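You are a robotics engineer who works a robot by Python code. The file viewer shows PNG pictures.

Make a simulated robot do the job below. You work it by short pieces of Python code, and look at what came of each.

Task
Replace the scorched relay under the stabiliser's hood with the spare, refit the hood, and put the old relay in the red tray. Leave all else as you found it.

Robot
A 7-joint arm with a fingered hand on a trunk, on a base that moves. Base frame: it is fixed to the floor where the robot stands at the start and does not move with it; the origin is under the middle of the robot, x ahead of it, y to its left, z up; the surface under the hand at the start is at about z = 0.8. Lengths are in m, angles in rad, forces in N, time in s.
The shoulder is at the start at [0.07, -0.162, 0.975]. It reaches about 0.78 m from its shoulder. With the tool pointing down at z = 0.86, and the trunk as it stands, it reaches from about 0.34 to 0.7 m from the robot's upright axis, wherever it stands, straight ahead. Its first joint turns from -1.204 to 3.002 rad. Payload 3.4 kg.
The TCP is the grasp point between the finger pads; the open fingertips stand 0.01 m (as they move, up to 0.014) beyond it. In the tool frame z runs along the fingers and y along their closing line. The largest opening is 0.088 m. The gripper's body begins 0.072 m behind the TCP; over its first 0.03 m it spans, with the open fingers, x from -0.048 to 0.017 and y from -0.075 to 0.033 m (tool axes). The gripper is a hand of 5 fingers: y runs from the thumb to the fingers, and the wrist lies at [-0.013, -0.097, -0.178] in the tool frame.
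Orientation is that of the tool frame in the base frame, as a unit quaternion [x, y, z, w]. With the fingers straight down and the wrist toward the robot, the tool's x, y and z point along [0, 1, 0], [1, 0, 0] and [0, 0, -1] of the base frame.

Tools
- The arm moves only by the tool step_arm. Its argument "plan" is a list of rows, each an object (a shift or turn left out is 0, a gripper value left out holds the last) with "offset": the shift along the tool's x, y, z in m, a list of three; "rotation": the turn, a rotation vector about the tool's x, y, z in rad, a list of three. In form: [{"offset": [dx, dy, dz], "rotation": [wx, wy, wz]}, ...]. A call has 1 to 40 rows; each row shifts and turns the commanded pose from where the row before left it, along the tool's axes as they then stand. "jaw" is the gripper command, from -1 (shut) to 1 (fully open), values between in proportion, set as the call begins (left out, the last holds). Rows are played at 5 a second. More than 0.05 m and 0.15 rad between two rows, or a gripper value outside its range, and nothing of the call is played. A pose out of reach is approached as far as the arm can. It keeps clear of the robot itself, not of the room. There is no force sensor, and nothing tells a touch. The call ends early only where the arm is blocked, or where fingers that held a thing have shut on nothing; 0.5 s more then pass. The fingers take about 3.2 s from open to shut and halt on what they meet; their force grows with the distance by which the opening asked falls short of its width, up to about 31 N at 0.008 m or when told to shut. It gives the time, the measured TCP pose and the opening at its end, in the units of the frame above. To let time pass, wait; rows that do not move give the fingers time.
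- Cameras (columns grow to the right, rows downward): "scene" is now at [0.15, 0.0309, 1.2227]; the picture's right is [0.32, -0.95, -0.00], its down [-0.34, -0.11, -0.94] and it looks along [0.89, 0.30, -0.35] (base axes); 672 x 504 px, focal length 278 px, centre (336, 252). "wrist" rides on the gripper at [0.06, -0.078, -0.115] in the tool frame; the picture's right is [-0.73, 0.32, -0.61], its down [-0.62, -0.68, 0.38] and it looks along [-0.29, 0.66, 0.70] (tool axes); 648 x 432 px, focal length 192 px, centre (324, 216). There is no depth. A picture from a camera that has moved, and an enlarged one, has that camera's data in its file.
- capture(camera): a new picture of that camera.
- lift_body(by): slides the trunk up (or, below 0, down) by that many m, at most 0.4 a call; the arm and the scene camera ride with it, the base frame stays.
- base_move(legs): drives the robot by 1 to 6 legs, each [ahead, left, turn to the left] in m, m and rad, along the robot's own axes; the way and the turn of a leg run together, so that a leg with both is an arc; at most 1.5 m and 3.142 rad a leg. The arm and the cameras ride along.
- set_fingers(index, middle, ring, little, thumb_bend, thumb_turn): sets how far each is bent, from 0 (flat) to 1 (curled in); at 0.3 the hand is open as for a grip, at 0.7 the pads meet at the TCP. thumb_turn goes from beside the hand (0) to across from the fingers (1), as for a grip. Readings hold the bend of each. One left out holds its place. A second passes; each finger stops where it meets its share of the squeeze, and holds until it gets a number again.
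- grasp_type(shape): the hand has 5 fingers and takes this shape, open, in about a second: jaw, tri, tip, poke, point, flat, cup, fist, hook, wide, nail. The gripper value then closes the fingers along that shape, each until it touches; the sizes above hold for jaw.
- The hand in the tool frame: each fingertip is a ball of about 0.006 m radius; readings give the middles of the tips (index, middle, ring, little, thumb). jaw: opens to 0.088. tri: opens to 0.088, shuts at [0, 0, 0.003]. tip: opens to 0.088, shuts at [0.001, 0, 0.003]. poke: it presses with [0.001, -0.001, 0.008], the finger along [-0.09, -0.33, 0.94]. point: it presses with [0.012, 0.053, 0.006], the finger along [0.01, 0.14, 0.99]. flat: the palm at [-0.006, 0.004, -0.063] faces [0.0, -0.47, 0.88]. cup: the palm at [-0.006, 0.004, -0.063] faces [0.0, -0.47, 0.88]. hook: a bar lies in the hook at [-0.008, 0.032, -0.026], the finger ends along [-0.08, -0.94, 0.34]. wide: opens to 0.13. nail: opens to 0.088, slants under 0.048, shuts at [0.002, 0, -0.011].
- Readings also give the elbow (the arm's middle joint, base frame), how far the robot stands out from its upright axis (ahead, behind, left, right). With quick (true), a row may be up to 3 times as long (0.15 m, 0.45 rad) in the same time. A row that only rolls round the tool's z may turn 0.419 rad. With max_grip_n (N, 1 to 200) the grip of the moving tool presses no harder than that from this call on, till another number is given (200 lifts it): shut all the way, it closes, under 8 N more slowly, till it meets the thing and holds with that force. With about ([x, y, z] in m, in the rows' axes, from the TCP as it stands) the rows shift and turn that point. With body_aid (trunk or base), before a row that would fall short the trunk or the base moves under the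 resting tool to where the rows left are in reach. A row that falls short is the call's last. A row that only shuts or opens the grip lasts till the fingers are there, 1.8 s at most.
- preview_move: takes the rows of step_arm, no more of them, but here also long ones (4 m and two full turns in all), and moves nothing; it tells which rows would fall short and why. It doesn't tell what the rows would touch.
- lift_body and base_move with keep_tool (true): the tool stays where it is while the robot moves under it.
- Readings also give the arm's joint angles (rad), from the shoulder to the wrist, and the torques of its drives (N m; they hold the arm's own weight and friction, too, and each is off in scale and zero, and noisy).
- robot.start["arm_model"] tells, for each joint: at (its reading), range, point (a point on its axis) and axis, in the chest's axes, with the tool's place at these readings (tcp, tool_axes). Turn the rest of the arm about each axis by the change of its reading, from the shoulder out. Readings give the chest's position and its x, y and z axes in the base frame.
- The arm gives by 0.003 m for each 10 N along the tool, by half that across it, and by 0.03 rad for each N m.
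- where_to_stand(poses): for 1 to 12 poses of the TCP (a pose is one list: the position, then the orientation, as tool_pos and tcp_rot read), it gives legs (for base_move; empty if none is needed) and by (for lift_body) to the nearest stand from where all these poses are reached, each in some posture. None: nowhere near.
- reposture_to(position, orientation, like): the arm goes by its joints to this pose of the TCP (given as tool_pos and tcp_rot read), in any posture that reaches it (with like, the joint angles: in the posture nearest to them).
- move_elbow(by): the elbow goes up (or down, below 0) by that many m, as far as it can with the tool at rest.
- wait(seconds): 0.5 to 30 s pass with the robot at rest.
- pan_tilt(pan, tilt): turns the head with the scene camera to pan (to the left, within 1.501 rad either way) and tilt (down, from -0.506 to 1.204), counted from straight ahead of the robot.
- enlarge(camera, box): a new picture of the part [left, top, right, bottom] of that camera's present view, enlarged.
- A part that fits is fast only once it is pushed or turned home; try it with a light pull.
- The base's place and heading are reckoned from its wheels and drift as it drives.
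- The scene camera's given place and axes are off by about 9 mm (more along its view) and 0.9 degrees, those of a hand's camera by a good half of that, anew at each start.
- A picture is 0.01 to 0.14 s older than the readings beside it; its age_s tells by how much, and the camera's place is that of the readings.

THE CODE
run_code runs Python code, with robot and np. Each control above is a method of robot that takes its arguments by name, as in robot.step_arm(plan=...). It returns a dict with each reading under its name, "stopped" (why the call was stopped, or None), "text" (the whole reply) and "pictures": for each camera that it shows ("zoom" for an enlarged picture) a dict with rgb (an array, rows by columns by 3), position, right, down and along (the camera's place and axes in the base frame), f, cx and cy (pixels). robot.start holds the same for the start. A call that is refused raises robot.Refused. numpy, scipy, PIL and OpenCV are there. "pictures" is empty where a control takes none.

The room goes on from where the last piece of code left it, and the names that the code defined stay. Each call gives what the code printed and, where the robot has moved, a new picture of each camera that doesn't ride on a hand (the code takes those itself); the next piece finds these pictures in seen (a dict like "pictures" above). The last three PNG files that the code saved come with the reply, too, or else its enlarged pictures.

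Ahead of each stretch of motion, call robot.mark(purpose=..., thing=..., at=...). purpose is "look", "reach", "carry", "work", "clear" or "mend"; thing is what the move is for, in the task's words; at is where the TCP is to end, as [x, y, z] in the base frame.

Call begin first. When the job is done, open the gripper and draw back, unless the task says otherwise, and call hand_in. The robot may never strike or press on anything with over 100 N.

Request:
begin()

```text
The code runs in /workdir/runs/start0.
time: 0.0
tool_pos: [0.4755, -0.2718, 1.095]
tcp_rot: [0.707, 0.707, 0.001, 0.0]
width: 0.0878
shape: jaw
bend: [0.3, 0.3, 0.3, 0.3, 0.3, 0.97]
fingertips: [[0.0048, 0.0499, 0.0015], [-0.0091, 0.0503, 0.0031], [-0.0233, 0.0497, -0.0002], [-0.0363, 0.047, -0.0163], [0.0006, -0.0499, 0.0009]]
joint angles: [2.719, 0.911, -2.152, 1.562, 1.876, -1.41, 0.536]
joint torques: [8.28, -7.24, 3.78, -1.31, -0.25, 0.38, 0.05]
elbow: [0.1719, -0.3946, 1.1565]
trunk travel left (down, up): [-0.461, 0.479]
robot x, y, heading: [0.0009, 0.0004, 0.004]
stands out: [0.54, 0.261, 0.261, 0.467]
chest position: [0.001, -0.0016, 0.9753]
chest axes: [[1.0, 0.0, -0.0004], [0.0, 1.0, 0.002], [0.0004, -0.002, 1.0]]
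head pan, tilt: [0.323, 0.363]
at 0 s; pictures: scene
```

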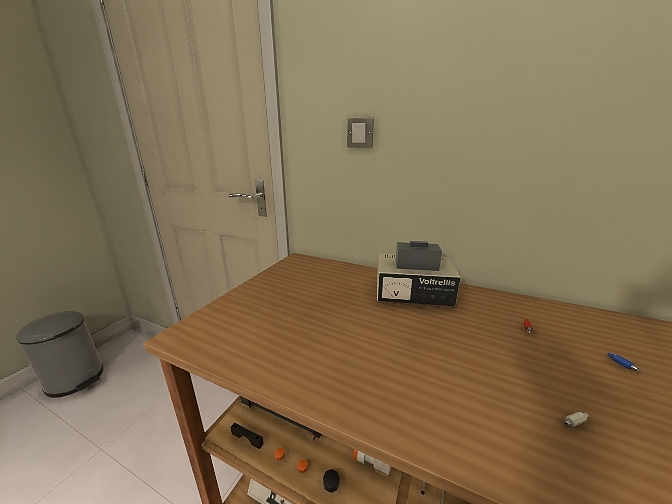

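```python
print(robot.start.keys())
print(robot.start['arm_model'])
robot.mark(purpose="look", thing="stabiliser, spare relay and red tray", at=[0.4755,-0.2718,1.095])
r=robot.pan_tilt(pan=-0.2, tilt=0.6)
print(r['text'])
```

```text
dict_keys(['stopped', 'text', 'time', 'tool_pos', 'tcp_rot', 'width', 'shape', 'bend', 'fingertips', 'joint angles', 'joint torques', 'elbow', 'trunk travel left (down, up)', 'robot x, y, heading', 'stands out', 'chest position', 'chest axes', 'head pan, tilt', 'pictures', 'arm_model'])
{'at': [2.71922, 0.91071, -2.15251, 1.5612, 1.87571, -1.41005, 0.53651], 'range': [[-1.15192, 2.96706], [-0.40143, 2.56563], [-2.56563, 2.56563], [0.03491, 2.51327], [-2.86234, 2.86234], [-1.41372, 1.41372], [-3.00197, 3.00197]], 'point': [[0.0696, -0.0932, 0.0002], [0.0696, -0.1597, 0.0003], [0.0929, -0.2329, 0.0523], [0.1692, -0.3888, 0.1843], [0.2408, -0.3692, 0.2321], [0.3782, -0.2795, 0.2998], [0.4113, -0.2797, 0.2559]], 'axis': [[0.0, -1.0, 0.002], [0.9123, -0.0008, -0.4096], [0.2511, -0.7889, 0.5609], [-0.5844, 0.3384, 0.7376], [0.774, 0.5054, 0.3814], [0.4079, -0.8587, 0.3101], [0.6019, -0.0024, -0.7985]], 'slides': [False, False, False, False, False, False, False], 'tcp': [0.4751, -0.2675, 0.122], 'tool_axes': [[0.0003, 1.0, -0.0028], [1.0, -0.0003, 0.0002], [0.0002, -0.0028, -1.0]]}
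time: 1.4
tool_pos: [0.4756, -0.2719, 1.0945]
tcp_rot: [0.707, 0.707, 0.0, -0.001]
width: 0.0878
shape: jaw
bend: [0.3, 0.3, 0.3, 0.3, 0.3, 0.97]
fingertips: [[0.0048, 0.0499, 0.0015], [-0.0091, 0.0503, 0.0031], [-0.0233, 0.0497, -0.0002], [-0.0363, 0.047, -0.0163], [0.0006, -0.0499, 0.0009]]
joint angles: [2.719, 0.911, -2.152, 1.562, 1.876, -1.408, 0.536]
joint torques: [8.65, -7.2, 4.03, -1.45, -0.18, 0.25, 0.02]
elbow: [0.1719, -0.3946, 1.1565]
trunk travel left (down, up): [-0.461, 0.479]
robot x, y, heading: [0.0009, 0.0004, 0.004]
stands out: [0.54, 0.261, 0.261, 0.467]
chest position: [0.001, -0.0017, 0.9753]
chest axes: [[1.0, 0.0, -0.0004], [0.0, 1.0, 0.002], [0.0004, -0.002, 1.0]]
head pan, tilt: [-0.201, 0.599]
at 1 s; pictures: scene
```

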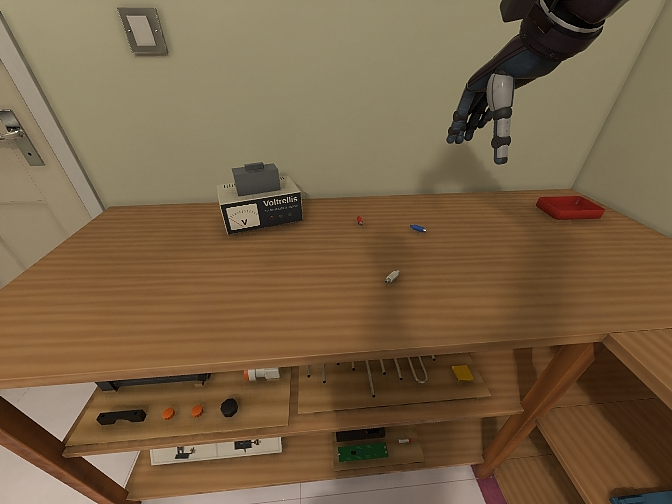

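```python
from PIL import Image
def save(p,name): Image.fromarray(p['rgb']).save(name)
def cam(p): return {k:(np.round(p[k],4).tolist() if k!='rgb' else p[k].shape) for k in p}
print(cam(seen['scene']))
S0=robot.start['pictures']['scene']; S1=seen['scene']
z1=robot.enlarge(camera='scene',box=[205,150,317,240])['pictures']['zoom']; save(z1,'z1.png'); print(cam(z1))
z2=robot.enlarge(camera='scene',box=[335,205,447,295])['pictures']['zoom']; save(z2,'z2.png'); print(cam(z2))
w=robot.capture(camera='wrist')['pictures']['wrist']; save(w,'w.png'); print(cam(w))
```

```text
{'position': [0.1474, -0.0222, 1.1984], 'right': [-0.1999, -0.9798, -0.0019], 'down': [-0.5527, 0.1144, -0.8255], 'along': [0.809, -0.164, -0.5644], 'f': 278.0, 'cx': 336.0, 'cy': 252.0, 'age_s': 0.041, 'rgb': (504, 672, 3)}
{'position': [0.1474, -0.0222, 1.1984], 'right': [-0.1999, -0.9798, -0.0019], 'down': [-0.5527, 0.1144, -0.8255], 'along': [0.809, -0.164, -0.5644], 'f': 1556.9, 'cx': 756.0, 'cy': 571.2, 'age_s': 0.041, 'rgb': (504, 672, 3)}
{'position': [0.1474, -0.0222, 1.1984], 'right': [-0.1999, -0.9798, -0.0019], 'down': [-0.5527, 0.1144, -0.8255], 'along': [0.809, -0.164, -0.5644], 'f': 1556.9, 'cx': 28.0, 'cy': 263.2, 'age_s': 0.041, 'rgb': (504, 672, 3)}
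{'position': [0.3978, -0.2126, 1.2095], 'right': [0.3229, -0.7276, 0.6052], 'down': [-0.6814, -0.6225, -0.385], 'along': [0.6569, -0.2881, -0.6968], 'f': 191.5, 'cx': 324.0, 'cy': 216.0, 'age_s': 0.048, 'rgb': (432, 648, 3)}
at 1 s; pictures: z1.png, z2.png, w.png
```

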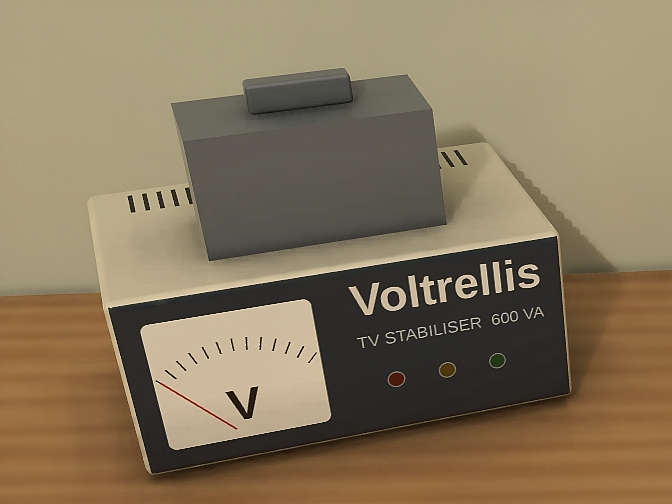

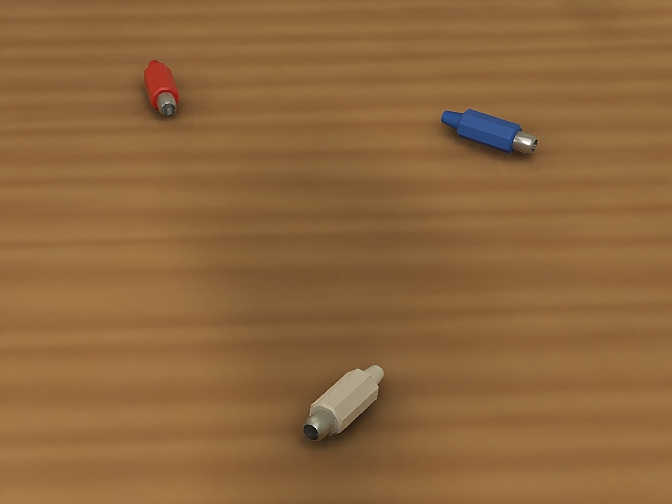

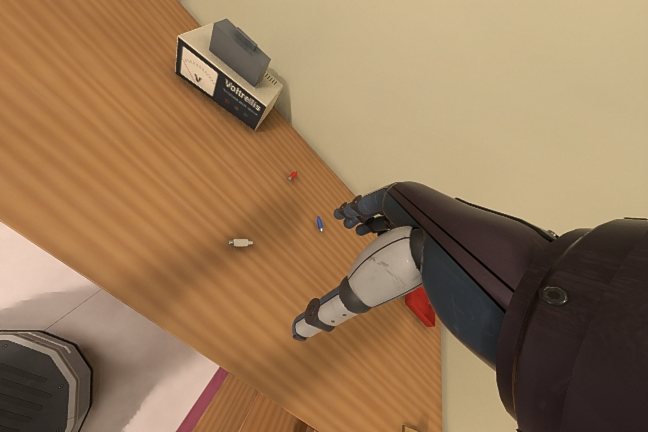

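```python
z1=robot.enlarge(camera='scene',box=[60,330,300,500])['pictures']['zoom']; save(z1,'z1.png')
z2=robot.enlarge(camera='scene',box=[290,330,514,498])['pictures']['zoom']; save(z2,'z2.png')
z3=robot.enlarge(camera='scene',box=[515,165,627,249])['pictures']['zoom']; save(z3,'z3.png')
```

```text
at 1 s; pictures: z1.png, z2.png, z3.png
```

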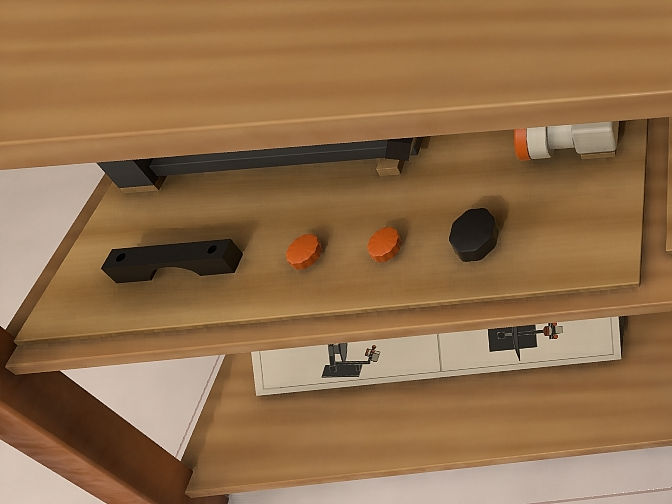

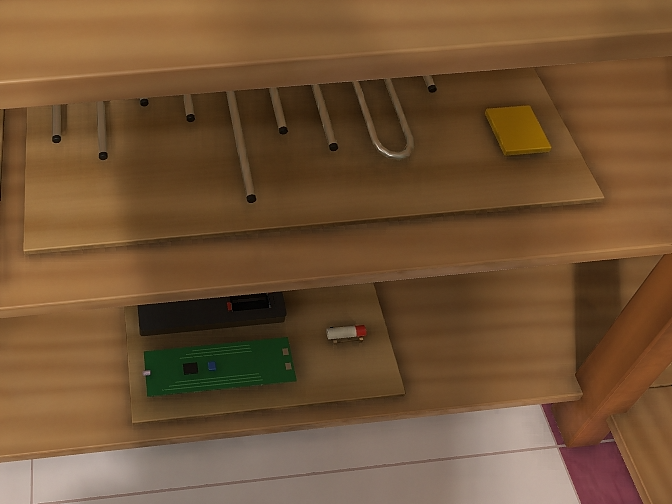

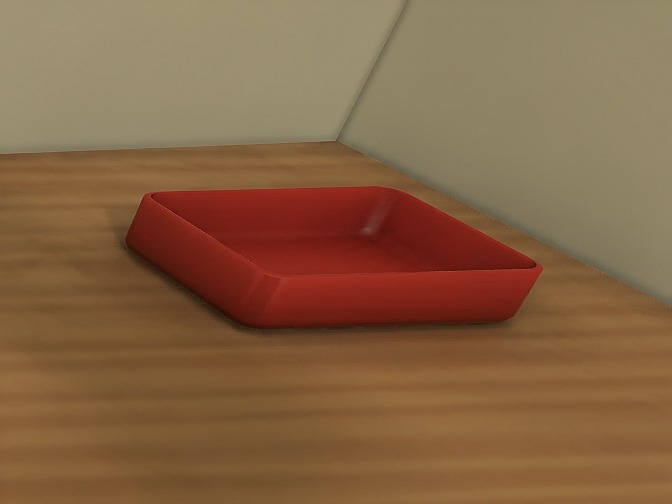

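```python
robot.mark(purpose="look", thing="spare relay", at=[0.4755,-0.2718,1.095])
r=robot.pan_tilt(pan=-1.2, tilt=0.6)
S2=r['pictures']['scene']; print(cam(S2))
```

```text
Traceback (most recent call last):
  File "code4", line 3, in <module>
    S2=r['pictures']['scene']; print(cam(S2))
       ~~~~~~~~~~~~~^^^^^^^^^
KeyError: 'scene'
at 3 s; pictures: scene
```

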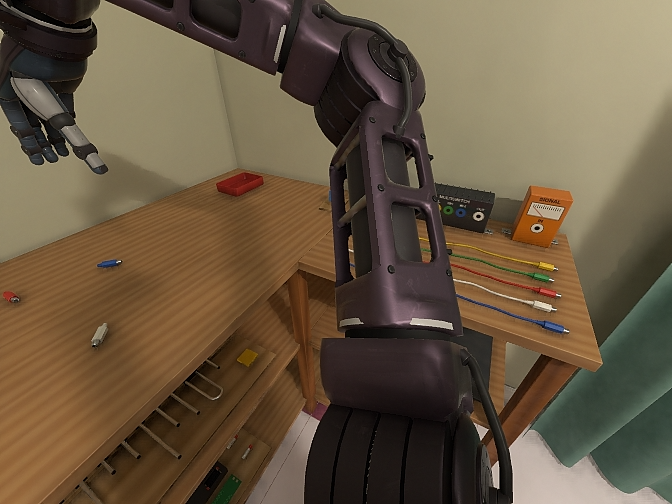

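```python
S2=seen['scene']; print(cam(S2))
z1=robot.enlarge(camera='scene',box=[270,160,382,244])['pictures']['zoom']; save(z1,'z1.png')
z2=robot.enlarge(camera='wrist',box=[340,340,478,432])['pictures']['zoom']; save(z2,'z2.png')
z3=robot.enlarge(camera='scene',box=[400,160,624,360])['pictures']['zoom']; save(z3,'z3.png')
```

```text
{'position': [0.0863, -0.0948, 1.1983], 'right': [-0.9319, -0.3627, -0.0004], 'down': [-0.2048, 0.5271, -0.8248], 'along': [0.2994, -0.7685, -0.5655], 'f': 278.0, 'cx': 336.0, 'cy': 252.0, 'age_s': 0.018, 'rgb': (504, 672, 3)}
at 3 s; pictures: z1.png, z2.png, z3.png
```

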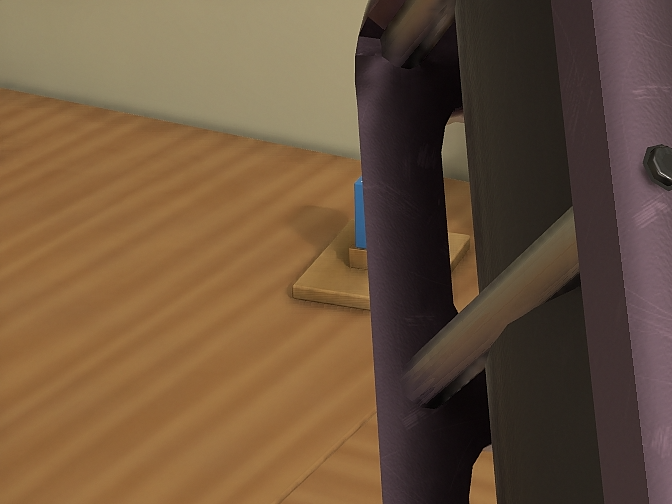

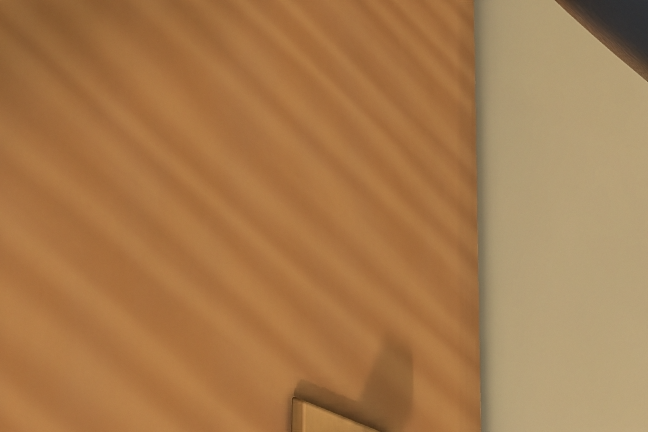

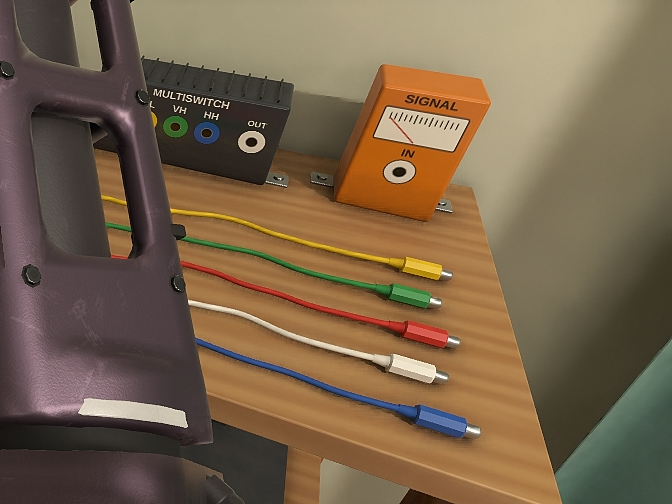

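```python
from scipy.spatial.transform import Rotation as Rot, Slerp
def ray(p,u,v):
    d=np.array(p['along'])+np.array(p['right'])*(u-p['cx'])/p['f']+np.array(p['down'])*(v-p['cy'])/p['f']
    return np.array(p['position']),d/np.linalg.norm(d)
def onz(p,u,v,z):
    o,d=ray(p,u,v); return o+d*(z-o[2])/d[2]
def tri(*obs):
    A=np.zeros((3,3));b=np.zeros(3)
    for p,u,v in obs:
        o,d=ray(p,u,v);M=np.eye(3)-np.outer(d,d);A+=M;b+=M@o
    x=np.linalg.solve(A,b)
    e=[np.linalg.norm(np.cross(x-ray(p,u,v)[0],ray(p,u,v)[1])) for p,u,v in obs]
    return x,np.round(e,4)
def proj(p,X):
    d=np.array(X)-np.array(p['position']);z=d@np.array(p['along'])
    return np.array([p['cx']+p['f']*(d@np.array(p['right']))/z,p['cy']+p['f']*(d@np.array(p['down']))/z])
np.set_printoptions(precision=4,suppress=True,linewidth=150)
W0=w
print('white plug',tri((S0,576,419),(S1,392.5,277),(W0,240,243),(S2,100,335)))
print('blue plug',tri((S0,622,361),(S1,418,229),(W0,320,223),(S2,108,264)))
print('red plug',tri((S0,528,325),(S1,360,220.5),(W0,293,175),(S2,11,297)))
print('stab bl',tri((S0,377.5,301),(S1,227,234.5),(W0,176,72)))
print('stab br',tri((S0,456,306),(S1,303,220),(W0,256,130)))
print('stab tl',tri((S0,378,273),(S1,220,204.5),(W0,178,37)))
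print('stab tr',tri((S0,460,278),(S1,300.5,192),(W0,268,107)))
for n,(p,u,v) in dict(edge1=(S1,0,381),edge2=(S1,600,334),corner=(S0,144,345),back=(S1,107,207),back2=(S1,572,189),trayA=(S1,556,219),trayB=(S1,601,218),trayC=(S1,536,206),holder=(S2,319,209),relay=(S2,331,204),side1=(S2,300,262),side2=(S2,602,364),side3=(S2,566,235)).items():
    print(n,onz(p,u,v,0.8))
```

```text
white plug (array([ 0.5629, -0.2303,  0.8239]), array([0.0069, 0.0046, 0.0069, 0.0047]))
blue plug (array([ 0.7321, -0.3651,  0.8306]), array([0.0064, 0.0032, 0.0063, 0.0039]))
red plug (array([ 0.8132, -0.2289,  0.8257]), array([0.0081, 0.0053, 0.0086, 0.005 ]))
stab bl (array([0.8232, 0.1328, 0.8175]), array([0.0059, 0.0054, 0.0111]))
stab br (array([ 0.8578, -0.0723,  0.821 ]), array([0.0064, 0.0052, 0.0112]))
stab tl (array([0.8217, 0.1329, 0.902 ]), array([0.0086, 0.0071, 0.0141]))
stab tr (array([ 0.8631, -0.0713,  0.9017]), array([0.0063, 0.0067, 0.0122]))
edge1 [0.4821 0.4302 0.8   ]
edge2 [ 0.3718 -0.5441  0.8   ]
corner [0.5019 0.6121 0.8   ]
back [1.1342 0.5575 0.8   ]
back2 [ 0.9512 -1.0964  0.8   ]
trayA [ 0.7574 -0.8336  0.8   ]
trayB [ 0.7349 -0.9744  0.8   ]
trayC [ 0.8498 -0.8464  0.8   ]
holder [ 0.4393 -0.8478  0.8   ]
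relay [ 0.4172 -0.8978  0.8   ]
side1 [ 0.3625 -0.565   0.8   ]
side2 [-0.2129 -0.4953  0.8   ]
side3 [-0.2685 -0.9455  0.8   ]
at 3 s; pictures: none, as the robot has not moved
```

```python
import time, cv2
t=time.time(); z=robot.enlarge(camera='wrist',box=[165,10,345,130])['pictures']['zoom']; print(time.time()-t); save(z,'z1.png'); W0z=z; print(cam(z))
def Rdown(yaw,pitch=0,roll=0):
    # tool down, y (thumb->fingers) along heading yaw; pitch>0 tips fingers forward
    B=np.array([[0,1,0],[1,0,0],[0,0,-1.]]).T
    return Rot.from_euler('z',yaw).as_matrix()@Rot.from_euler('y',-pitch).as_matrix()@Rot.from_euler('x',roll).as_matrix()@B
def pose(p,R): return list(map(float,p))+Rot.from_matrix(R).as_quat().tolist()
print(robot.where_to_stand(poses=[pose([0.89,0.04,0.93],Rdown(0.17)),pose([0.89,0.04,1.08],Rdown(0.17))])['text'])
print(robot.where_to_stand(poses=[pose([0.40,-0.86,0.87],Rdown(-1.2))])['text'])
print(robot.where_to_stand(poses=[pose([0.76,-0.87,0.87],Rdown(-0.8))])['text'])
for n,(p,u,v) in dict(edge1=(S1,0,381),edge2=(S1,600,334),corner=(S0,144,345),back=(S1,107,207),back2=(S1,572,189),trayA=(S1,556,219),trayB=(S1,601,218),trayC=(S1,536,206),holder=(S2,319,209),relay=(S2,331,204),side1=(S2,300,262),side2=(S2,602,364),side3=(S2,566,235)).items():
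    print(n,onz(p,u,v,0.815))
Image.fromarray(S1['rgb']).resize((1344,1008),Image.LANCZOS).save('s1.png')
Image.fromarray(S2['rgb']).resize((1344,1008),Image.LANCZOS).save('s2.png')
```

```text
1.0175788402557373
{'position': [0.3974, -0.2125, 1.21], 'right': [0.3229, -0.7276, 0.6053], 'down': [-0.6814, -0.6225, -0.385], 'along': [0.6569, -0.2881, -0.6968], 'f': 689.3, 'cx': 572.4, 'cy': 741.6, 'age_s': 0.025, 'rgb': (432, 648, 3)}
legs: [[0.15, 0.0, 0.0], [0.0, 0.0, 1.047]]
by: 0.2
legs: [[0.075, -0.225, 0.0]]
by: 0.0
legs: None
by: None
edge1 [0.4695 0.4132 0.815 ]
edge2 [ 0.3634 -0.5245  0.815 ]
corner [0.4894 0.5915 0.815 ]
back [1.0971 0.5357 0.815 ]
back2 [ 0.921  -1.0559  0.815 ]
trayA [ 0.7344 -0.803   0.815 ]
trayB [ 0.7127 -0.9385  0.815 ]
trayC [ 0.8233 -0.8153  0.815 ]
holder [ 0.426  -0.8194  0.815 ]
relay [ 0.4048 -0.8676  0.815 ]
side1 [ 0.3521 -0.5473  0.815 ]
side2 [-0.2017 -0.4802  0.815 ]
side3 [-0.2551 -0.9135  0.815 ]
at 3 s; pictures: scene, z1.png, s1.png, s2.png
```

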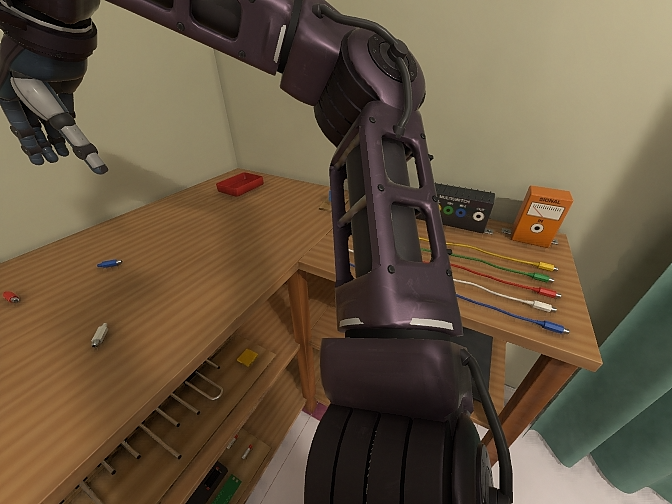

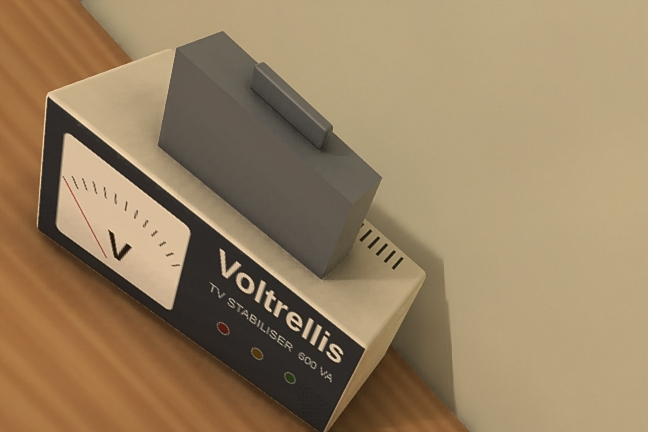

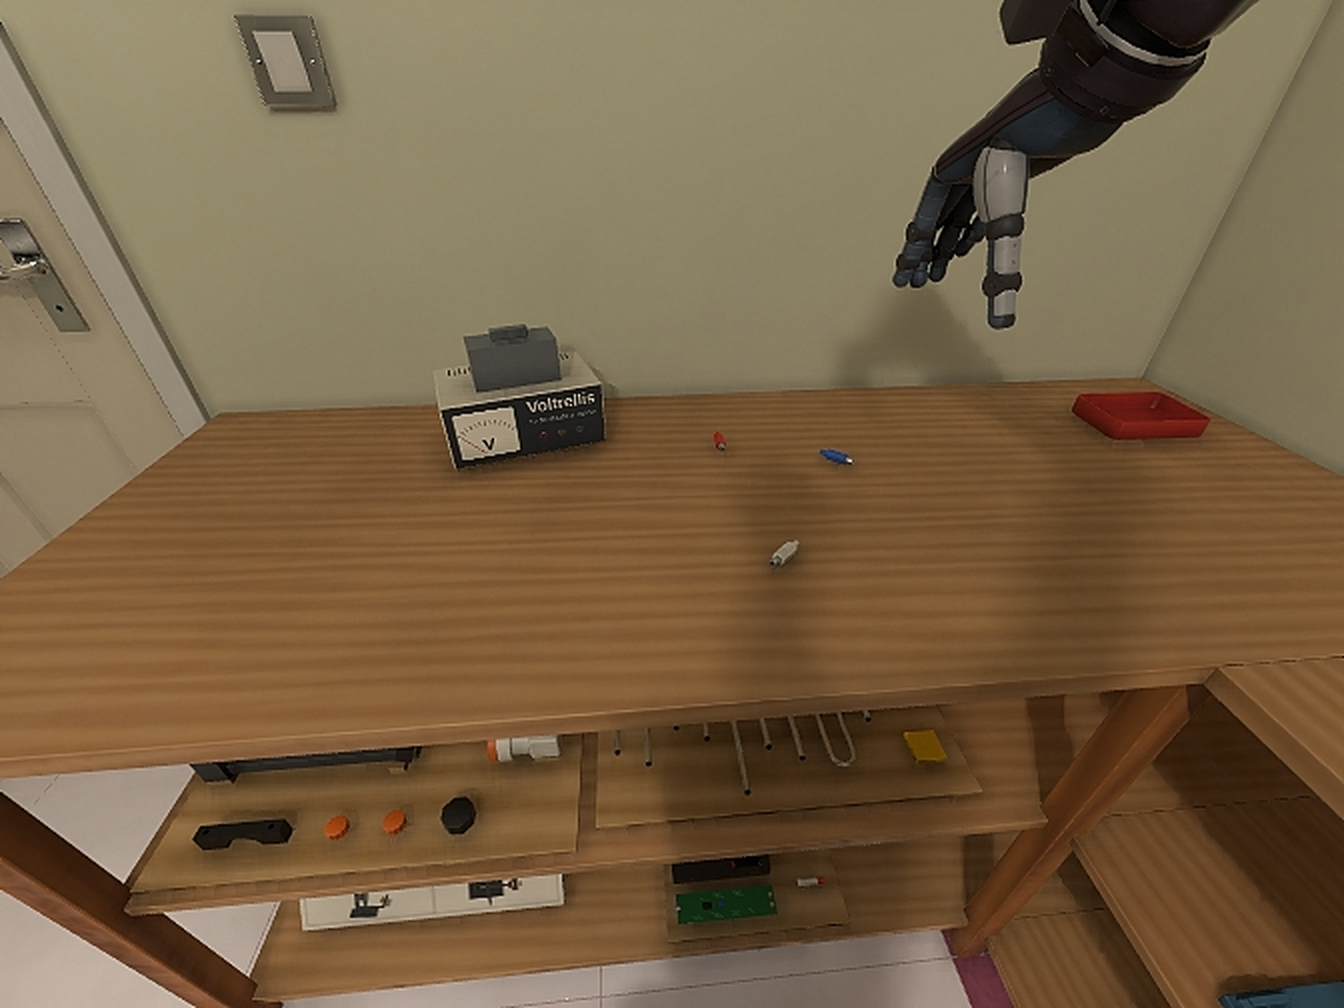

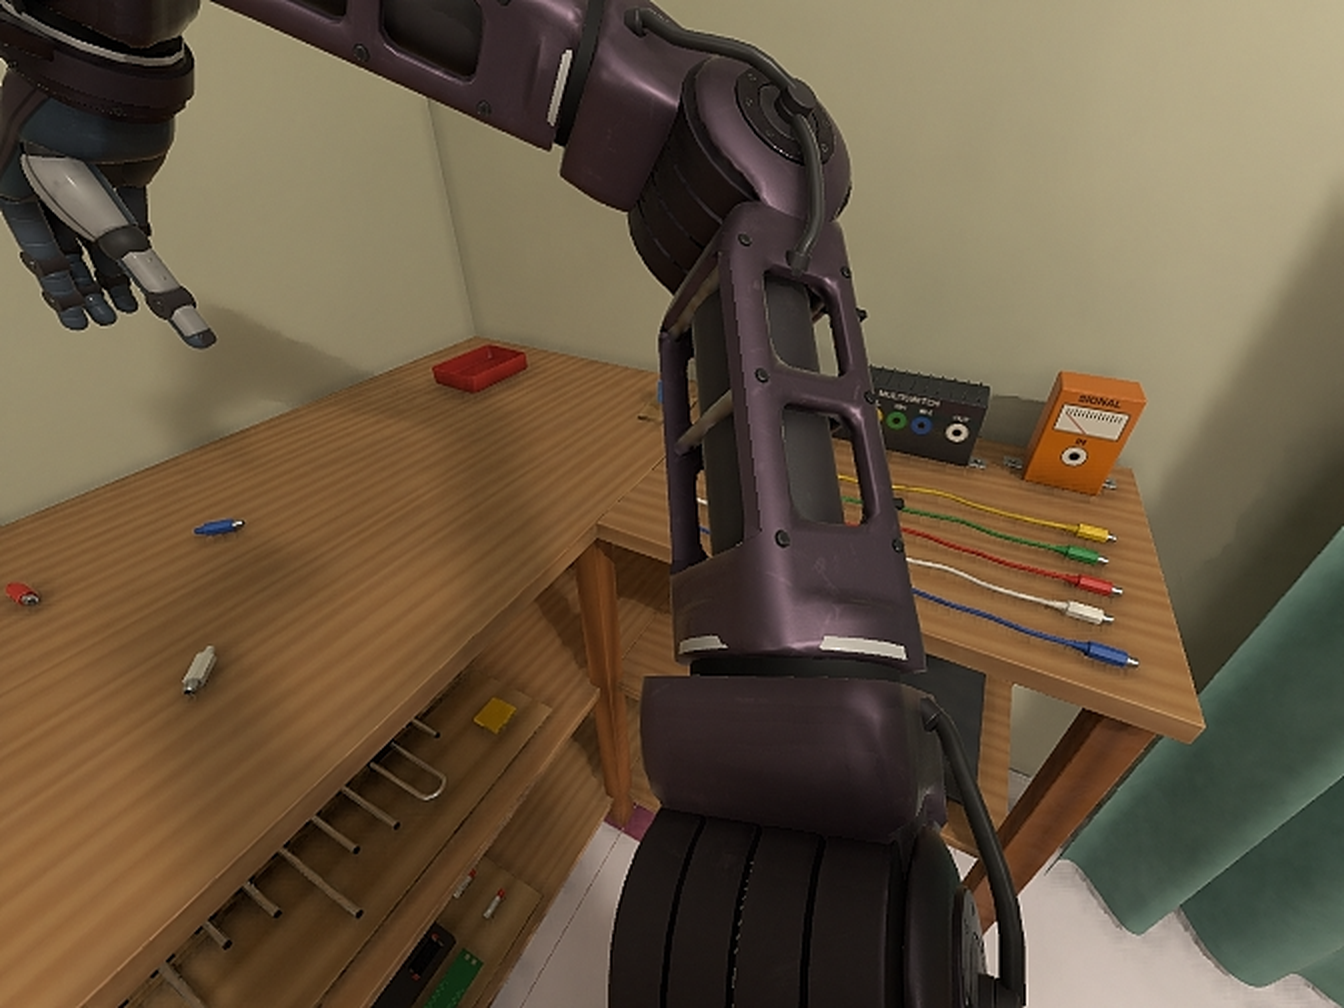

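```python
import pickle
from scipy.optimize import least_squares
AM=robot.start['arm_model']
Q0=np.array(AM['at']);PT=np.array(AM['point']);AX=np.array(AM['axis']);AX/=np.linalg.norm(AX,axis=1)[:,None];RG=np.array(AM['range'])
T0R=Rot.from_matrix(np.array(AM['tool_axes']).T).as_matrix();T0p=np.array(AM['tcp'])
def fk(q,full=False):
    R=np.eye(3);t=np.zeros(3);pts=[];axs=[]
    for i in range(7):
        pts.append(R@PT[i]+t);axs.append(R@AX[i])
        Ri=Rot.from_rotvec(AX[i]*(q[i]-Q0[i])).as_matrix()
        t=t+R@(PT[i]-Ri@PT[i]);R=R@Ri
    if full: return R@T0p+t,R@T0R,np.array(pts),np.array(axs)
    return R@T0p+t,R@T0R
def Rz(a): return Rot.from_euler('z',a).as_matrix()
def ik(p,R,base,cz,q0=Q0,wc=0.003):
    C=Rz(base[2]);c=np.array([base[0],base[1],cz])
    pl=C.T@(np.array(p)-c);Rl=C.T@R
    mid=RG.mean(1);half=(RG[:,1]-RG[:,0])/2
    def f(q):
        a,b=fk(q)
        return np.r_[(a-pl)*10,Rot.from_matrix(b@Rl.T).as_rotvec()*2,wc*((q-mid)/half)**3,wc*0.3*(q-q0)]
    s=least_squares(f,np.clip(q0,RG[:,0]+1e-3,RG[:,1]-1e-3),bounds=(RG[:,0],RG[:,1]))
    a,b,pts,_=fk(s.x,True)
    return s.x,np.linalg.norm(a-pl),np.minimum(s.x-RG[:,0],RG[:,1]-s.x).min(),C@pts[3]+c
def mosaic(camera,n=3):
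    r=robot.capture(camera=camera);b=r['pictures'][camera]
    H,W=b['rgb'].shape[:2];big=np.zeros((H*n,W*n,3),np.uint8)
    for i in range(n):
        for j in range(n):
            z=robot.enlarge(camera=camera,box=[j*W//n,i*H//n,(j+1)*W//n,(i+1)*H//n])['pictures']['zoom']
            big[i*H:(i+1)*H,j*W:(j+1)*W]=z['rgb']
            if i==0 and j==0: m=dict(z)
    m['rgb']=big;m['cam']=camera
    return m
t=time.time()
M={}
M['S2']=mosaic('scene');M['W0']=mosaic('wrist')
print(time.time()-t,{k:v for k,v in M['S2'].items() if k!='rgb'},{k:v for k,v in M['W0'].items() if k!='rgb'})
M['S0']=dict(S0,cam='scene');M['S1']=dict(S1,cam='scene')
print(robot.capture(camera='scene')['text'])
save(M['W0'],'w.png')
for base in [(0.15,0,1.047),(0.15,0.05,0.8),(0.16,0.1,0.6),(0.16,0.15,0.4),(0.14,-0.05,1.1)]:
  for cz in (1.05,1.15,1.25):
    for z in (0.93,1.08):
        q,e,mg,el=ik([0.89,0.04,z],Rdown(0.17),base,cz)
        print(base,cz,z,q.round(2),round(e,4),round(mg,2),el.round(2))
```

```text
17.03554105758667 {'position': array([ 0.0863, -0.0948,  1.1983]), 'right': array([-0.9319, -0.3627, -0.0004]), 'down': array([-0.2048,  0.5271, -0.8248]), 'along': array([ 0.2994, -0.7685, -0.5655]), 'f': 834.1, 'cx': 1008.0, 'cy': 756.0, 'age_s': 0.018, 'cam': 'scene'} {'position': array([ 0.3974, -0.2125,  1.21  ]), 'right': array([ 0.3229, -0.7276,  0.6053]), 'down': array([-0.6814, -0.6225, -0.385 ]), 'along': array([ 0.6569, -0.2881, -0.6968]), 'f': 574.4, 'cx': 972.0, 'cy': 648.0, 'age_s': 0.025, 'cam': 'wrist'}
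taken
(0.15, 0, 1.047) 1.05 0.93 [ 1.76  1.59 -1.55  1.37  1.13 -1.26  0.67] 0.0 0.15 [ 0.6  -0.16  1.06]
(0.15, 0, 1.047) 1.05 1.08 [ 2.89  1.26 -2.57  1.08  1.39 -1.41  0.49] 0.0017 0.0 [ 0.6  -0.12  1.15]
(0.15, 0, 1.047) 1.15 0.93 [ 1.52  1.6  -1.68  1.38  1.13 -0.93  0.84] 0.0 0.48 [ 0.6  -0.16  1.15]
(0.15, 0, 1.047) 1.15 1.08 [ 1.99  1.54 -1.61  1.32  1.11 -1.41  0.59] 0.0 0.0 [ 0.61 -0.14  1.16]
(0.15, 0, 1.047) 1.25 0.93 [ 1.2   1.49 -1.72  1.26  1.08 -0.62  1.05] 0.0 0.79 [ 0.61 -0.13  1.23]
(0.15, 0, 1.047) 1.25 1.08 [ 1.64  1.61 -1.61  1.39  1.14 -1.1   0.76] 0.0 0.31 [ 0.6  -0.16  1.25]
(0.15, 0.05, 0.8) 1.05 0.93 [ 1.92  1.34 -1.82  1.31  1.25 -1.15  0.66] 0.0 0.26 [ 0.59 -0.15  1.08]
(0.15, 0.05, 0.8) 1.05 1.08 [ 2.39  1.11 -2.09  1.01  1.46 -1.36  0.45] 0.0 0.05 [ 0.59 -0.11  1.16]
(0.15, 0.05, 0.8) 1.15 0.93 [ 1.56  1.35 -1.72  1.32  1.17 -0.91  0.78] 0.0 0.5 [ 0.59 -0.15  1.15]
(0.15, 0.05, 0.8) 1.15 1.08 [ 2.1   1.29 -1.9   1.25  1.3  -1.24  0.6 ] 0.0 0.17 [ 0.59 -0.14  1.2 ]
(0.15, 0.05, 0.8) 1.25 0.93 [ 1.25  1.26 -1.67  1.19  1.09 -0.67  0.9 ] 0.0 0.75 [ 0.6  -0.13  1.21]
(0.15, 0.05, 0.8) 1.25 1.08 [ 1.74  1.36 -1.76  1.33  1.2  -1.04  0.72] 0.0 0.38 [ 0.59 -0.15  1.26]
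(0.16, 0.1, 0.6) 1.05 0.93 [ 1.89  1.16 -1.84  1.28  1.33 -1.08  0.62] 0.0 0.33 [ 0.58 -0.14  1.09]
(0.16, 0.1, 0.6) 1.05 1.08 [ 2.27  0.95 -2.05  0.97  1.59 -1.28  0.39] 0.0 0.13 [ 0.57 -0.1   1.17]
(0.16, 0.1, 0.6) 1.15 0.93 [ 1.57  1.17 -1.73  1.29  1.2  -0.89  0.72] 0.0 0.52 [ 0.58 -0.14  1.15]
(0.16, 0.1, 0.6) 1.15 1.08 [ 2.04  1.12 -1.91  1.22  1.41 -1.16  0.56] 0.0 0.26 [ 0.58 -0.13  1.21]
(0.16, 0.1, 0.6) 1.25 0.93 [ 1.28  1.09 -1.65  1.15  1.11 -0.68  0.79] 0.0 0.74 [ 0.59 -0.12  1.2 ]
(0.16, 0.1, 0.6) 1.25 1.08 [ 1.73  1.18 -1.78  1.3   1.26 -0.99  0.67] 0.0 0.43 [ 0.58 -0.14  1.27]
(0.16, 0.15, 0.4) 1.05 0.93 [ 1.82  0.94 -1.81  1.12  1.44 -1.01  0.48] 0.0 0.4 [ 0.56 -0.11  1.09]
(0.16, 0.15, 0.4) 1.05 1.08 [ 2.13  0.73 -1.95  0.75  1.71 -1.24  0.22] 0.0 0.17 [ 0.56 -0.06  1.17]
(0.16, 0.15, 0.4) 1.15 0.93 [ 1.55  0.95 -1.7   1.13  1.3  -0.85  0.55] 0.0 0.56 [ 0.56 -0.11  1.14]
(0.16, 0.15, 0.4) 1.15 1.08 [ 1.94  0.89 -1.86  1.05  1.52 -1.09  0.41] 0.0 0.33 [ 0.56 -0.1   1.22]
(0.16, 0.15, 0.4) 1.25 0.93 [ 1.3   0.87 -1.63  0.98  1.23 -0.66  0.55] 0.0 0.75 [ 0.57 -0.09  1.19]
(0.16, 0.15, 0.4) 1.25 1.08 [ 1.69  0.95 -1.75  1.14  1.37 -0.94  0.52] 0.0 0.48 [ 0.56 -0.11  1.27]
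(0.14, -0.05, 1.1) 1.05 0.93 [ 1.87  1.53 -1.67  1.28  1.12 -1.26  0.71] 0.0 0.16 [ 0.61 -0.16  1.06]
(0.14, -0.05, 1.1) 1.05 1.08 [ 2.7   1.23 -2.39  0.98  1.36 -1.41  0.51] 0.0 0.0 [ 0.6  -0.13  1.15]
(0.14, -0.05, 1.1) 1.15 0.93 [ 1.54  1.54 -1.7   1.3   1.13 -0.95  0.88] 0.0 0.46 [ 0.61 -0.17  1.15]
(0.14, -0.05, 1.1) 1.15 1.08 [ 2.09  1.48 -1.76  1.23  1.11 -1.38  0.63] 0.0 0.03 [ 0.61 -0.15  1.17]
(0.14, -0.05, 1.1) 1.25 0.93 [ 1.21  1.43 -1.7   1.16  1.11 -0.65  1.05] 0.0 0.76 [ 0.61 -0.14  1.22]
(0.14, -0.05, 1.1) 1.25 1.08 [ 1.69  1.55 -1.67  1.31  1.13 -1.11  0.79] 0.0 0.31 [ 0.6  -0.17  1.25]
at 3 s; pictures: w.png
```

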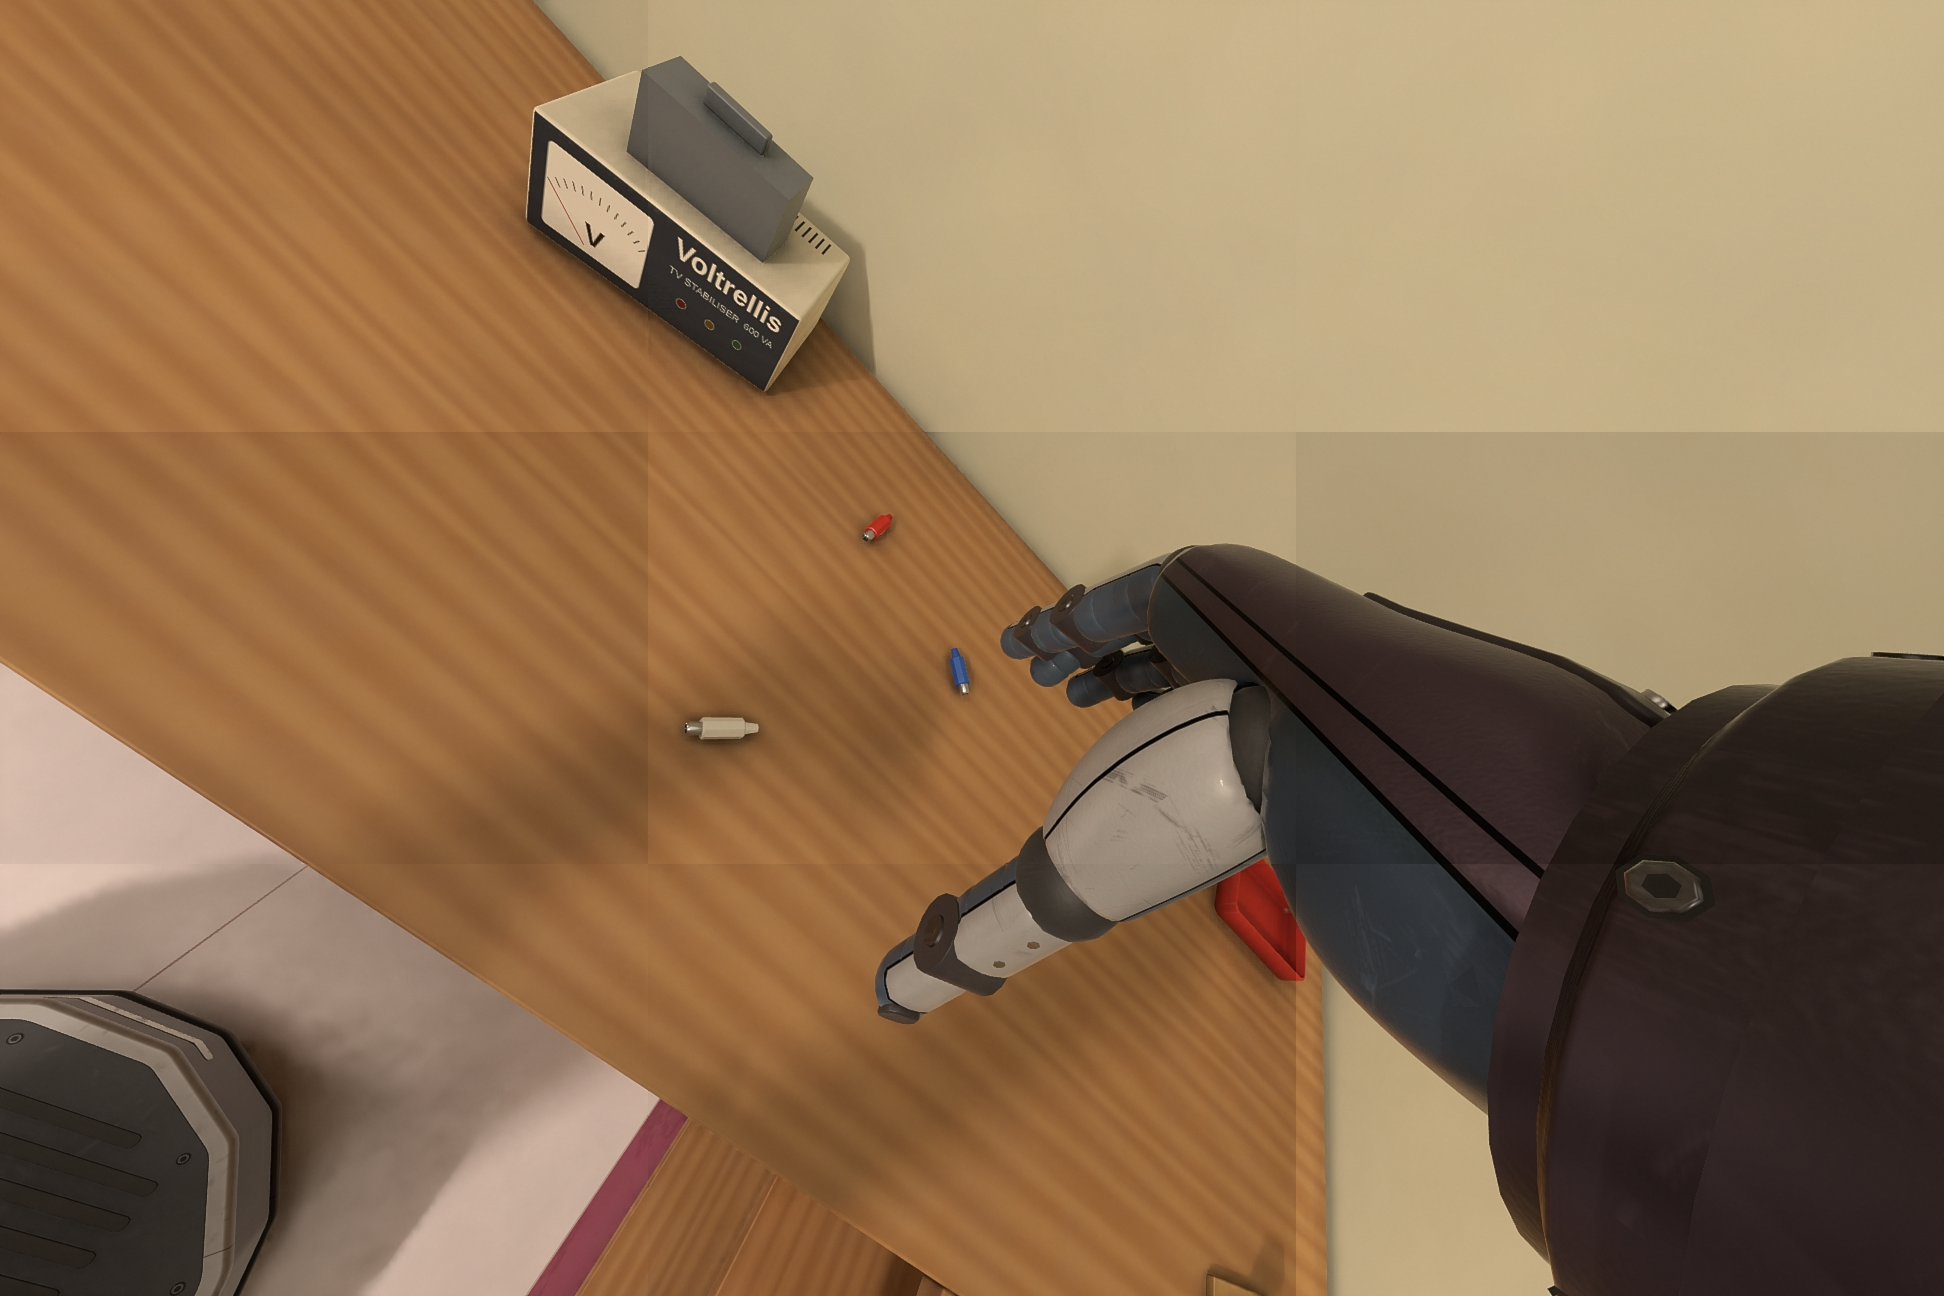

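```python
def camR(p): return Rot.from_matrix(np.array([p['right'],p['down'],p['along']]).T).as_matrix()
CAL={'scene':np.zeros(6),'wrist':np.zeros(6)}
def cor(p,cal=None):
    c=(cal or CAL)[p['cam']];R=camR(p);q=dict(p)
    q['position']=np.array(p['position'])+R@c[:3];R2=R@Rot.from_rotvec(c[3:]).as_matrix()
    q['right'],q['down'],q['along']=R2.T
    return q
def sub(p,f,cx,cy,camn): return dict(p,f=f,cx=cx,cy=cy,cam=camn)
S1a=sub(S1,1556.9,756,571.2,'scene');S1b=sub(S1,1556.9,28,263.2,'scene');S1x=sub(S1,556.04,672,504,'scene');S2x=sub(S2,556.04,672,504,'scene');W0a=dict(W0z,cam='wrist');Wm=M['W0'];S0c=M['S0']
S2a=sub(S2,1668.1,(336-270)*6,(252-160)*6,'scene')
OB={'ledR':[(S1a,397,379.5),(W0a,223,328)],'ledY':[(S1a,447.5,370),(W0a,257,353.5)],'ledG':[(S1a,497.5,360.5),(W0a,290.3,378)],
'FBL':[(S1a,209.5,261),(W0a,158.5,145.5),(S0c,396.5,267.5)],'FBR':[(S1a,446.5,224),(W0a,323,278.5),(S0c,439.5,270.5)],'FTL':[(S1a,182,141),(W0a,177,47)],'FTR':[(S1a,433,108),(W0a,349,204)],'BTL':[(S1a,171,103),(W0a,223,31)],'BTR':[(S1a,408,74),(W0a,382,177)],
'pTL':[(S1a,108,308),(W0a,47,96)],'pTR':[(S1a,557,236),(W0a,365,348)],'pBL':[(S1a,152,473),(W0a,38,226)],'pBR':[(S1a,569,394),(Wm,765,389)],
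'wt':[(S1b,312,432),(Wm,686,727),(S2x,186,691)],'bt':[(S1b,536,145),(Wm,965,693),(S2x,243,523)],'rt':[(S1b,168,109),(Wm,868,537),(S2x,32,600)],
'cornerB':[(S1x,1143,378),(S2x,478,337)],'cornerI':[(S1x,1219,668),(S2x,598,523)],'holder':[(S2a,293,286),(Wm,1208,1274)]}
st=robot.start;Rt=Rot.from_quat(st['tcp_rot']).as_matrix();ft=np.array(st['fingertips'])@Rt.T+np.array([0.4755,-0.2719,1.0947])
FIX=[(ft[0],[(Wm,1018,641),(S1x,903,279),(S2x,73,319)]),(ft[1],[(Wm,1046,670),(S1x,918,279),(S2x,103,314)]),(ft[2],[(Wm,1083,690),(S1x,938,272),(S2x,125,303)]),(ft[4],[(Wm,902,997),(S1x,1002,317),(S2x,200,336)])]
names=list(OB)
X0=np.array([tri(*OB[n])[0] if n not in('cornerB','cornerI') else onz(*OB[n][0],0.815) for n in names])
def res(x):
    cal={'scene':x[:6],'wrist':x[6:12]};X=x[12:].reshape(-1,3);r=[x[:3]/0.007,x[3:6]/0.012,x[6:9]/0.004,x[9:12]/0.007]
    for n,P in zip(names,X):
        for p,u,v in OB[n]: r.append((proj(cor(p,cal),P)-[u,v])/1.5)
    for P,ob in FIX:
        for p,u,v in ob: r.append((proj(cor(p,cal),P)-[u,v])/4)
    zs=[X[names.index(n)][2]-d for n,d in [('wt',0.007),('bt',0.007),('rt',0.007),('cornerB',0),('cornerI',0),('holder',0.007)]]
    r.append((np.array(zs)-np.mean(zs))/0.002)
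    return np.concatenate(r)
s=least_squares(res,np.r_[np.zeros(12),X0.ravel()],loss='soft_l1')
print(s.cost,s.x[:6],s.x[6:12]);CAL={'scene':s.x[:6].copy(),'wrist':s.x[6:12].copy()}
P0=dict(zip(names,s.x[12:].reshape(-1,3)))
for n in names: print(n,P0[n],[np.round(proj(cor(p),P0[n])-[u,v],1) for p,u,v in OB[n]])
for P,ob in FIX: print([np.round(proj(cor(p),P)-[u,v],1) for p,u,v in ob])
zt=P0['cornerI'][2]
for n,(p,u,v) in dict(edge1=(S1x,0,762),edge2=(S1x,672,712),corner=(S0c,144,345),e3=(Wm,0,655),e4=(Wm,660,1092),back=(S1x,215,412),trayA=(S1x,1112,438),trayB=(S1x,1202,436),trayC=(S1x,1072,412),side2=(S2x,1204,728)).items():
    print(n,onz(cor(p),u,v,zt))
for n,(p,u,v) in dict(legR=(S1x,950,950),legR2=(S2x,612,820)).items(): print(n,onz(cor(p),u,v,0))
```

```text
13.418115881962123 [-0.0003  0.0084  0.003  -0.0123 -0.0034 -0.0023] [-0.0046 -0.0064 -0.0012  0.0011  0.0028 -0.0039]
ledR [0.8446 0.0188 0.829 ] [array([-0., -0.]), array([-0. ,  0.1])]
ledY [ 0.8499 -0.0059  0.8288] [array([0.1, 0.2]), array([ 0. , -0.3])]
ledG [ 0.8557 -0.0308  0.8284] [array([0.2, 0.3]), array([ 0.1, -0.5])]
FBL [0.8611 0.0966 0.8909] [array([0., 0.]), array([ 0.1, -0.2]), array([0.3, 1.3])]
FBR [ 0.885  -0.0136  0.8905] [array([-0.1, -0.3]), array([-0.1,  0.3]), array([-0.4,  0.4])]
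FTL [0.8614 0.0972 0.9482] [array([0. , 0.1]), array([ 0. , -0.1])]
FTR [ 0.8757 -0.0142  0.9505] [array([0.4, 0.7]), array([ 0.3, -1.1])]
BTL [0.9155 0.1073 0.9483] [array([0.2, 0.4]), array([ 0.2, -0.5])]
BTR [ 0.9353 -0.0033  0.9491] [array([-0.1, -0.1]), array([-0.1,  0.2])]
pTL [0.8217 0.137  0.8889] [array([0.3, 0.5]), array([ 0.2, -0.7])]
pTR [ 0.862  -0.0656  0.8893] [array([-0.1, -0.1]), array([-0. ,  0.3])]
pBL [0.8224 0.1371 0.8034] [array([-0.4, -0.6]), array([-0.2,  1. ])]
pBR [ 0.8675 -0.0654  0.7998] [array([-0.5, -0.5]), array([-0.1,  1.7])]
wt [ 0.5556 -0.2106  0.8044] [array([-0.5, -0.6]), array([0.1, 0.1]), array([2.1, 0.9])]
bt [ 0.7332 -0.3881  0.8038] [array([-0.6,  0.1]), array([0.1, 0.4]), array([ 0.6, -0.9])]
rt [ 0.807  -0.2253  0.802 ] [array([ 0.5, -1.2]), array([-0.9,  0.4]), array([-0.2,  0.8])]
cornerB [ 0.9112 -1.0414  0.7964] [array([0.6, 0.9]), array([-1.3, -0.6])]
cornerI [ 0.3584 -0.5453  0.7964] [array([0.1, 0.5]), array([-0.6, -0.6])]
holder [ 0.424  -0.8047  0.8042] [array([-0.1,  1. ]), array([1.4, 0. ])]
[array([-0.2,  1.9]), array([ 0.7, -1.9]), array([-0.3, -1.3])]
[array([-1.4,  0.7]), array([ 2.4, -0.6]), array([-1.4, -0.2])]
[array([-2.2,  4.9]), array([1.9, 0.8]), array([ 0.6, -0.9])]
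[array([ -0.5, -13.8]), array([ 0.6, -0.3]), array([-3.5, -0.6])]
edge1 [0.4668 0.4243 0.7964]
edge2 [ 0.4097 -0.0735  0.7964]
corner [0.4848 0.5953 0.7964]
e3 [0.424  0.0176 0.7964]
e4 [ 0.3862 -0.3237  0.7964]
back [1.0956 0.543  0.7964]
trayA [ 0.7322 -0.8006  0.7964]
trayB [ 0.7109 -0.9363  0.7964]
trayC [ 0.8194 -0.8103  0.7964]
side2 [-0.2074 -0.4815  0.7964]
legR [ 0.3898 -0.5603  0.    ]
legR2 [ 0.4068 -0.5692  0.    ]
at 3 s; pictures: none, as the robot has not moved
```

```python
ST=dict(robot.start)
def upd(r):
    global ST
    ST=r
    if r['stopped']: print('STOPPED',r['stopped'])
    return r
def show():
    for k in ['time','tool_pos','tcp_rot','width','bend','fingertips','joint angles','joint torques','robot x, y, heading','chest position','stands out']: print(k,ST.get(k))
def leg_to(x,y,h):
    bx,by,bh=ST['robot x, y, heading'];th=h-bh
    d=Rz(-bh-th/2)[:2,:2]@np.array([x-bx,y-by])*((th/2)/np.sin(th/2) if abs(th)>1e-6 else 1)
    return [float(d[0]),float(d[1]),float(th)]
robot.mark(purpose="reach", thing="stabiliser's hood", at=[0.898,0.047,0.96])
upd(robot.lift_body(by=0.16,keep_tool=True));show()
L=leg_to(0.14,0.02,0.85);print(L)
upd(robot.base_move(legs=[L]));show()
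upd(robot.pan_tilt(pan=-0.88,tilt=0.6));print(ST['text'])
```

```text
time 5.9
tool_pos [0.4765, -0.2717, 1.0938]
tcp_rot [0.707, 0.707, 0.0, -0.001]
width 0.0878
bend [0.3, 0.3, 0.3, 0.3, 0.3, 0.97]
fingertips [[0.0048, 0.0499, 0.0015], [-0.0091, 0.0503, 0.0031], [-0.0233, 0.0497, -0.0002], [-0.0363, 0.047, -0.0163], [0.0006, -0.0499, 0.0009]]
joint angles [2.588, 1.134, -2.314, 1.991, 1.552, -1.141, 0.803]
joint torques [8.5, -7.57, 5.02, -0.89, -0.21, 0.18, -0.03]
robot x, y, heading [0.0009, 0.0004, 0.004]
chest position [0.0005, -0.0035, 1.1329]
stands out [0.54, 0.261, 0.261, 0.509]
[0.13883097633089972, -0.040978139573418226, 0.846]
time 8.5
tool_pos [0.6601, 0.1775, 1.0951]
tcp_rot [0.367, 0.93, -0.001, -0.001]
width 0.0878
bend [0.3, 0.3, 0.3, 0.3, 0.3, 0.97]
fingertips [[0.0048, 0.0499, 0.0015], [-0.0091, 0.0503, 0.0031], [-0.0233, 0.0497, -0.0002], [-0.0363, 0.047, -0.0163], [0.0006, -0.0499, 0.0009]]
joint angles [2.588, 1.133, -2.313, 1.99, 1.553, -1.143, 0.803]
joint torques [7.9, -7.0, 4.47, -1.02, -0.34, 0.32, 0.0]
robot x, y, heading [0.1387, 0.0145, 0.821]
chest position [0.1388, 0.0132, 1.1319]
stands out [0.539, 0.261, 0.261, 0.509]
time: 9.7
tool_pos: [0.6605, 0.1785, 1.0956]
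tcp_rot: [0.367, 0.93, -0.002, -0.001]
width: 0.0878
shape: jaw
bend: [0.3, 0.3, 0.3, 0.3, 0.3, 0.97]
fingertips: [[0.0048, 0.0499, 0.0015], [-0.0091, 0.0503, 0.0031], [-0.0233, 0.0497, -0.0002], [-0.0363, 0.047, -0.0163], [0.0006, -0.0499, 0.0009]]
joint angles: [2.588, 1.134, -2.313, 1.99, 1.553, -1.143, 0.803]
joint torques: [8.33, -7.44, 4.86, -0.75, -0.29, 0.24, 0.02]
elbow: [0.5661, -0.1585, 1.2476]
trunk travel left (down, up): [-0.618, 0.322]
robot x, y, heading: [0.1387, 0.0145, 0.819]
stands out: [0.54, 0.261, 0.261, 0.509]
chest position: [0.1401, 0.0139, 1.1321]
chest axes: [[0.6814, 0.7319, -0.0004], [-0.7319, 0.6814, 0.0022], [0.0018, -0.0012, 1.0]]
head pan, tilt: [-0.881, 0.599]
at 10 s; pictures: scene
```

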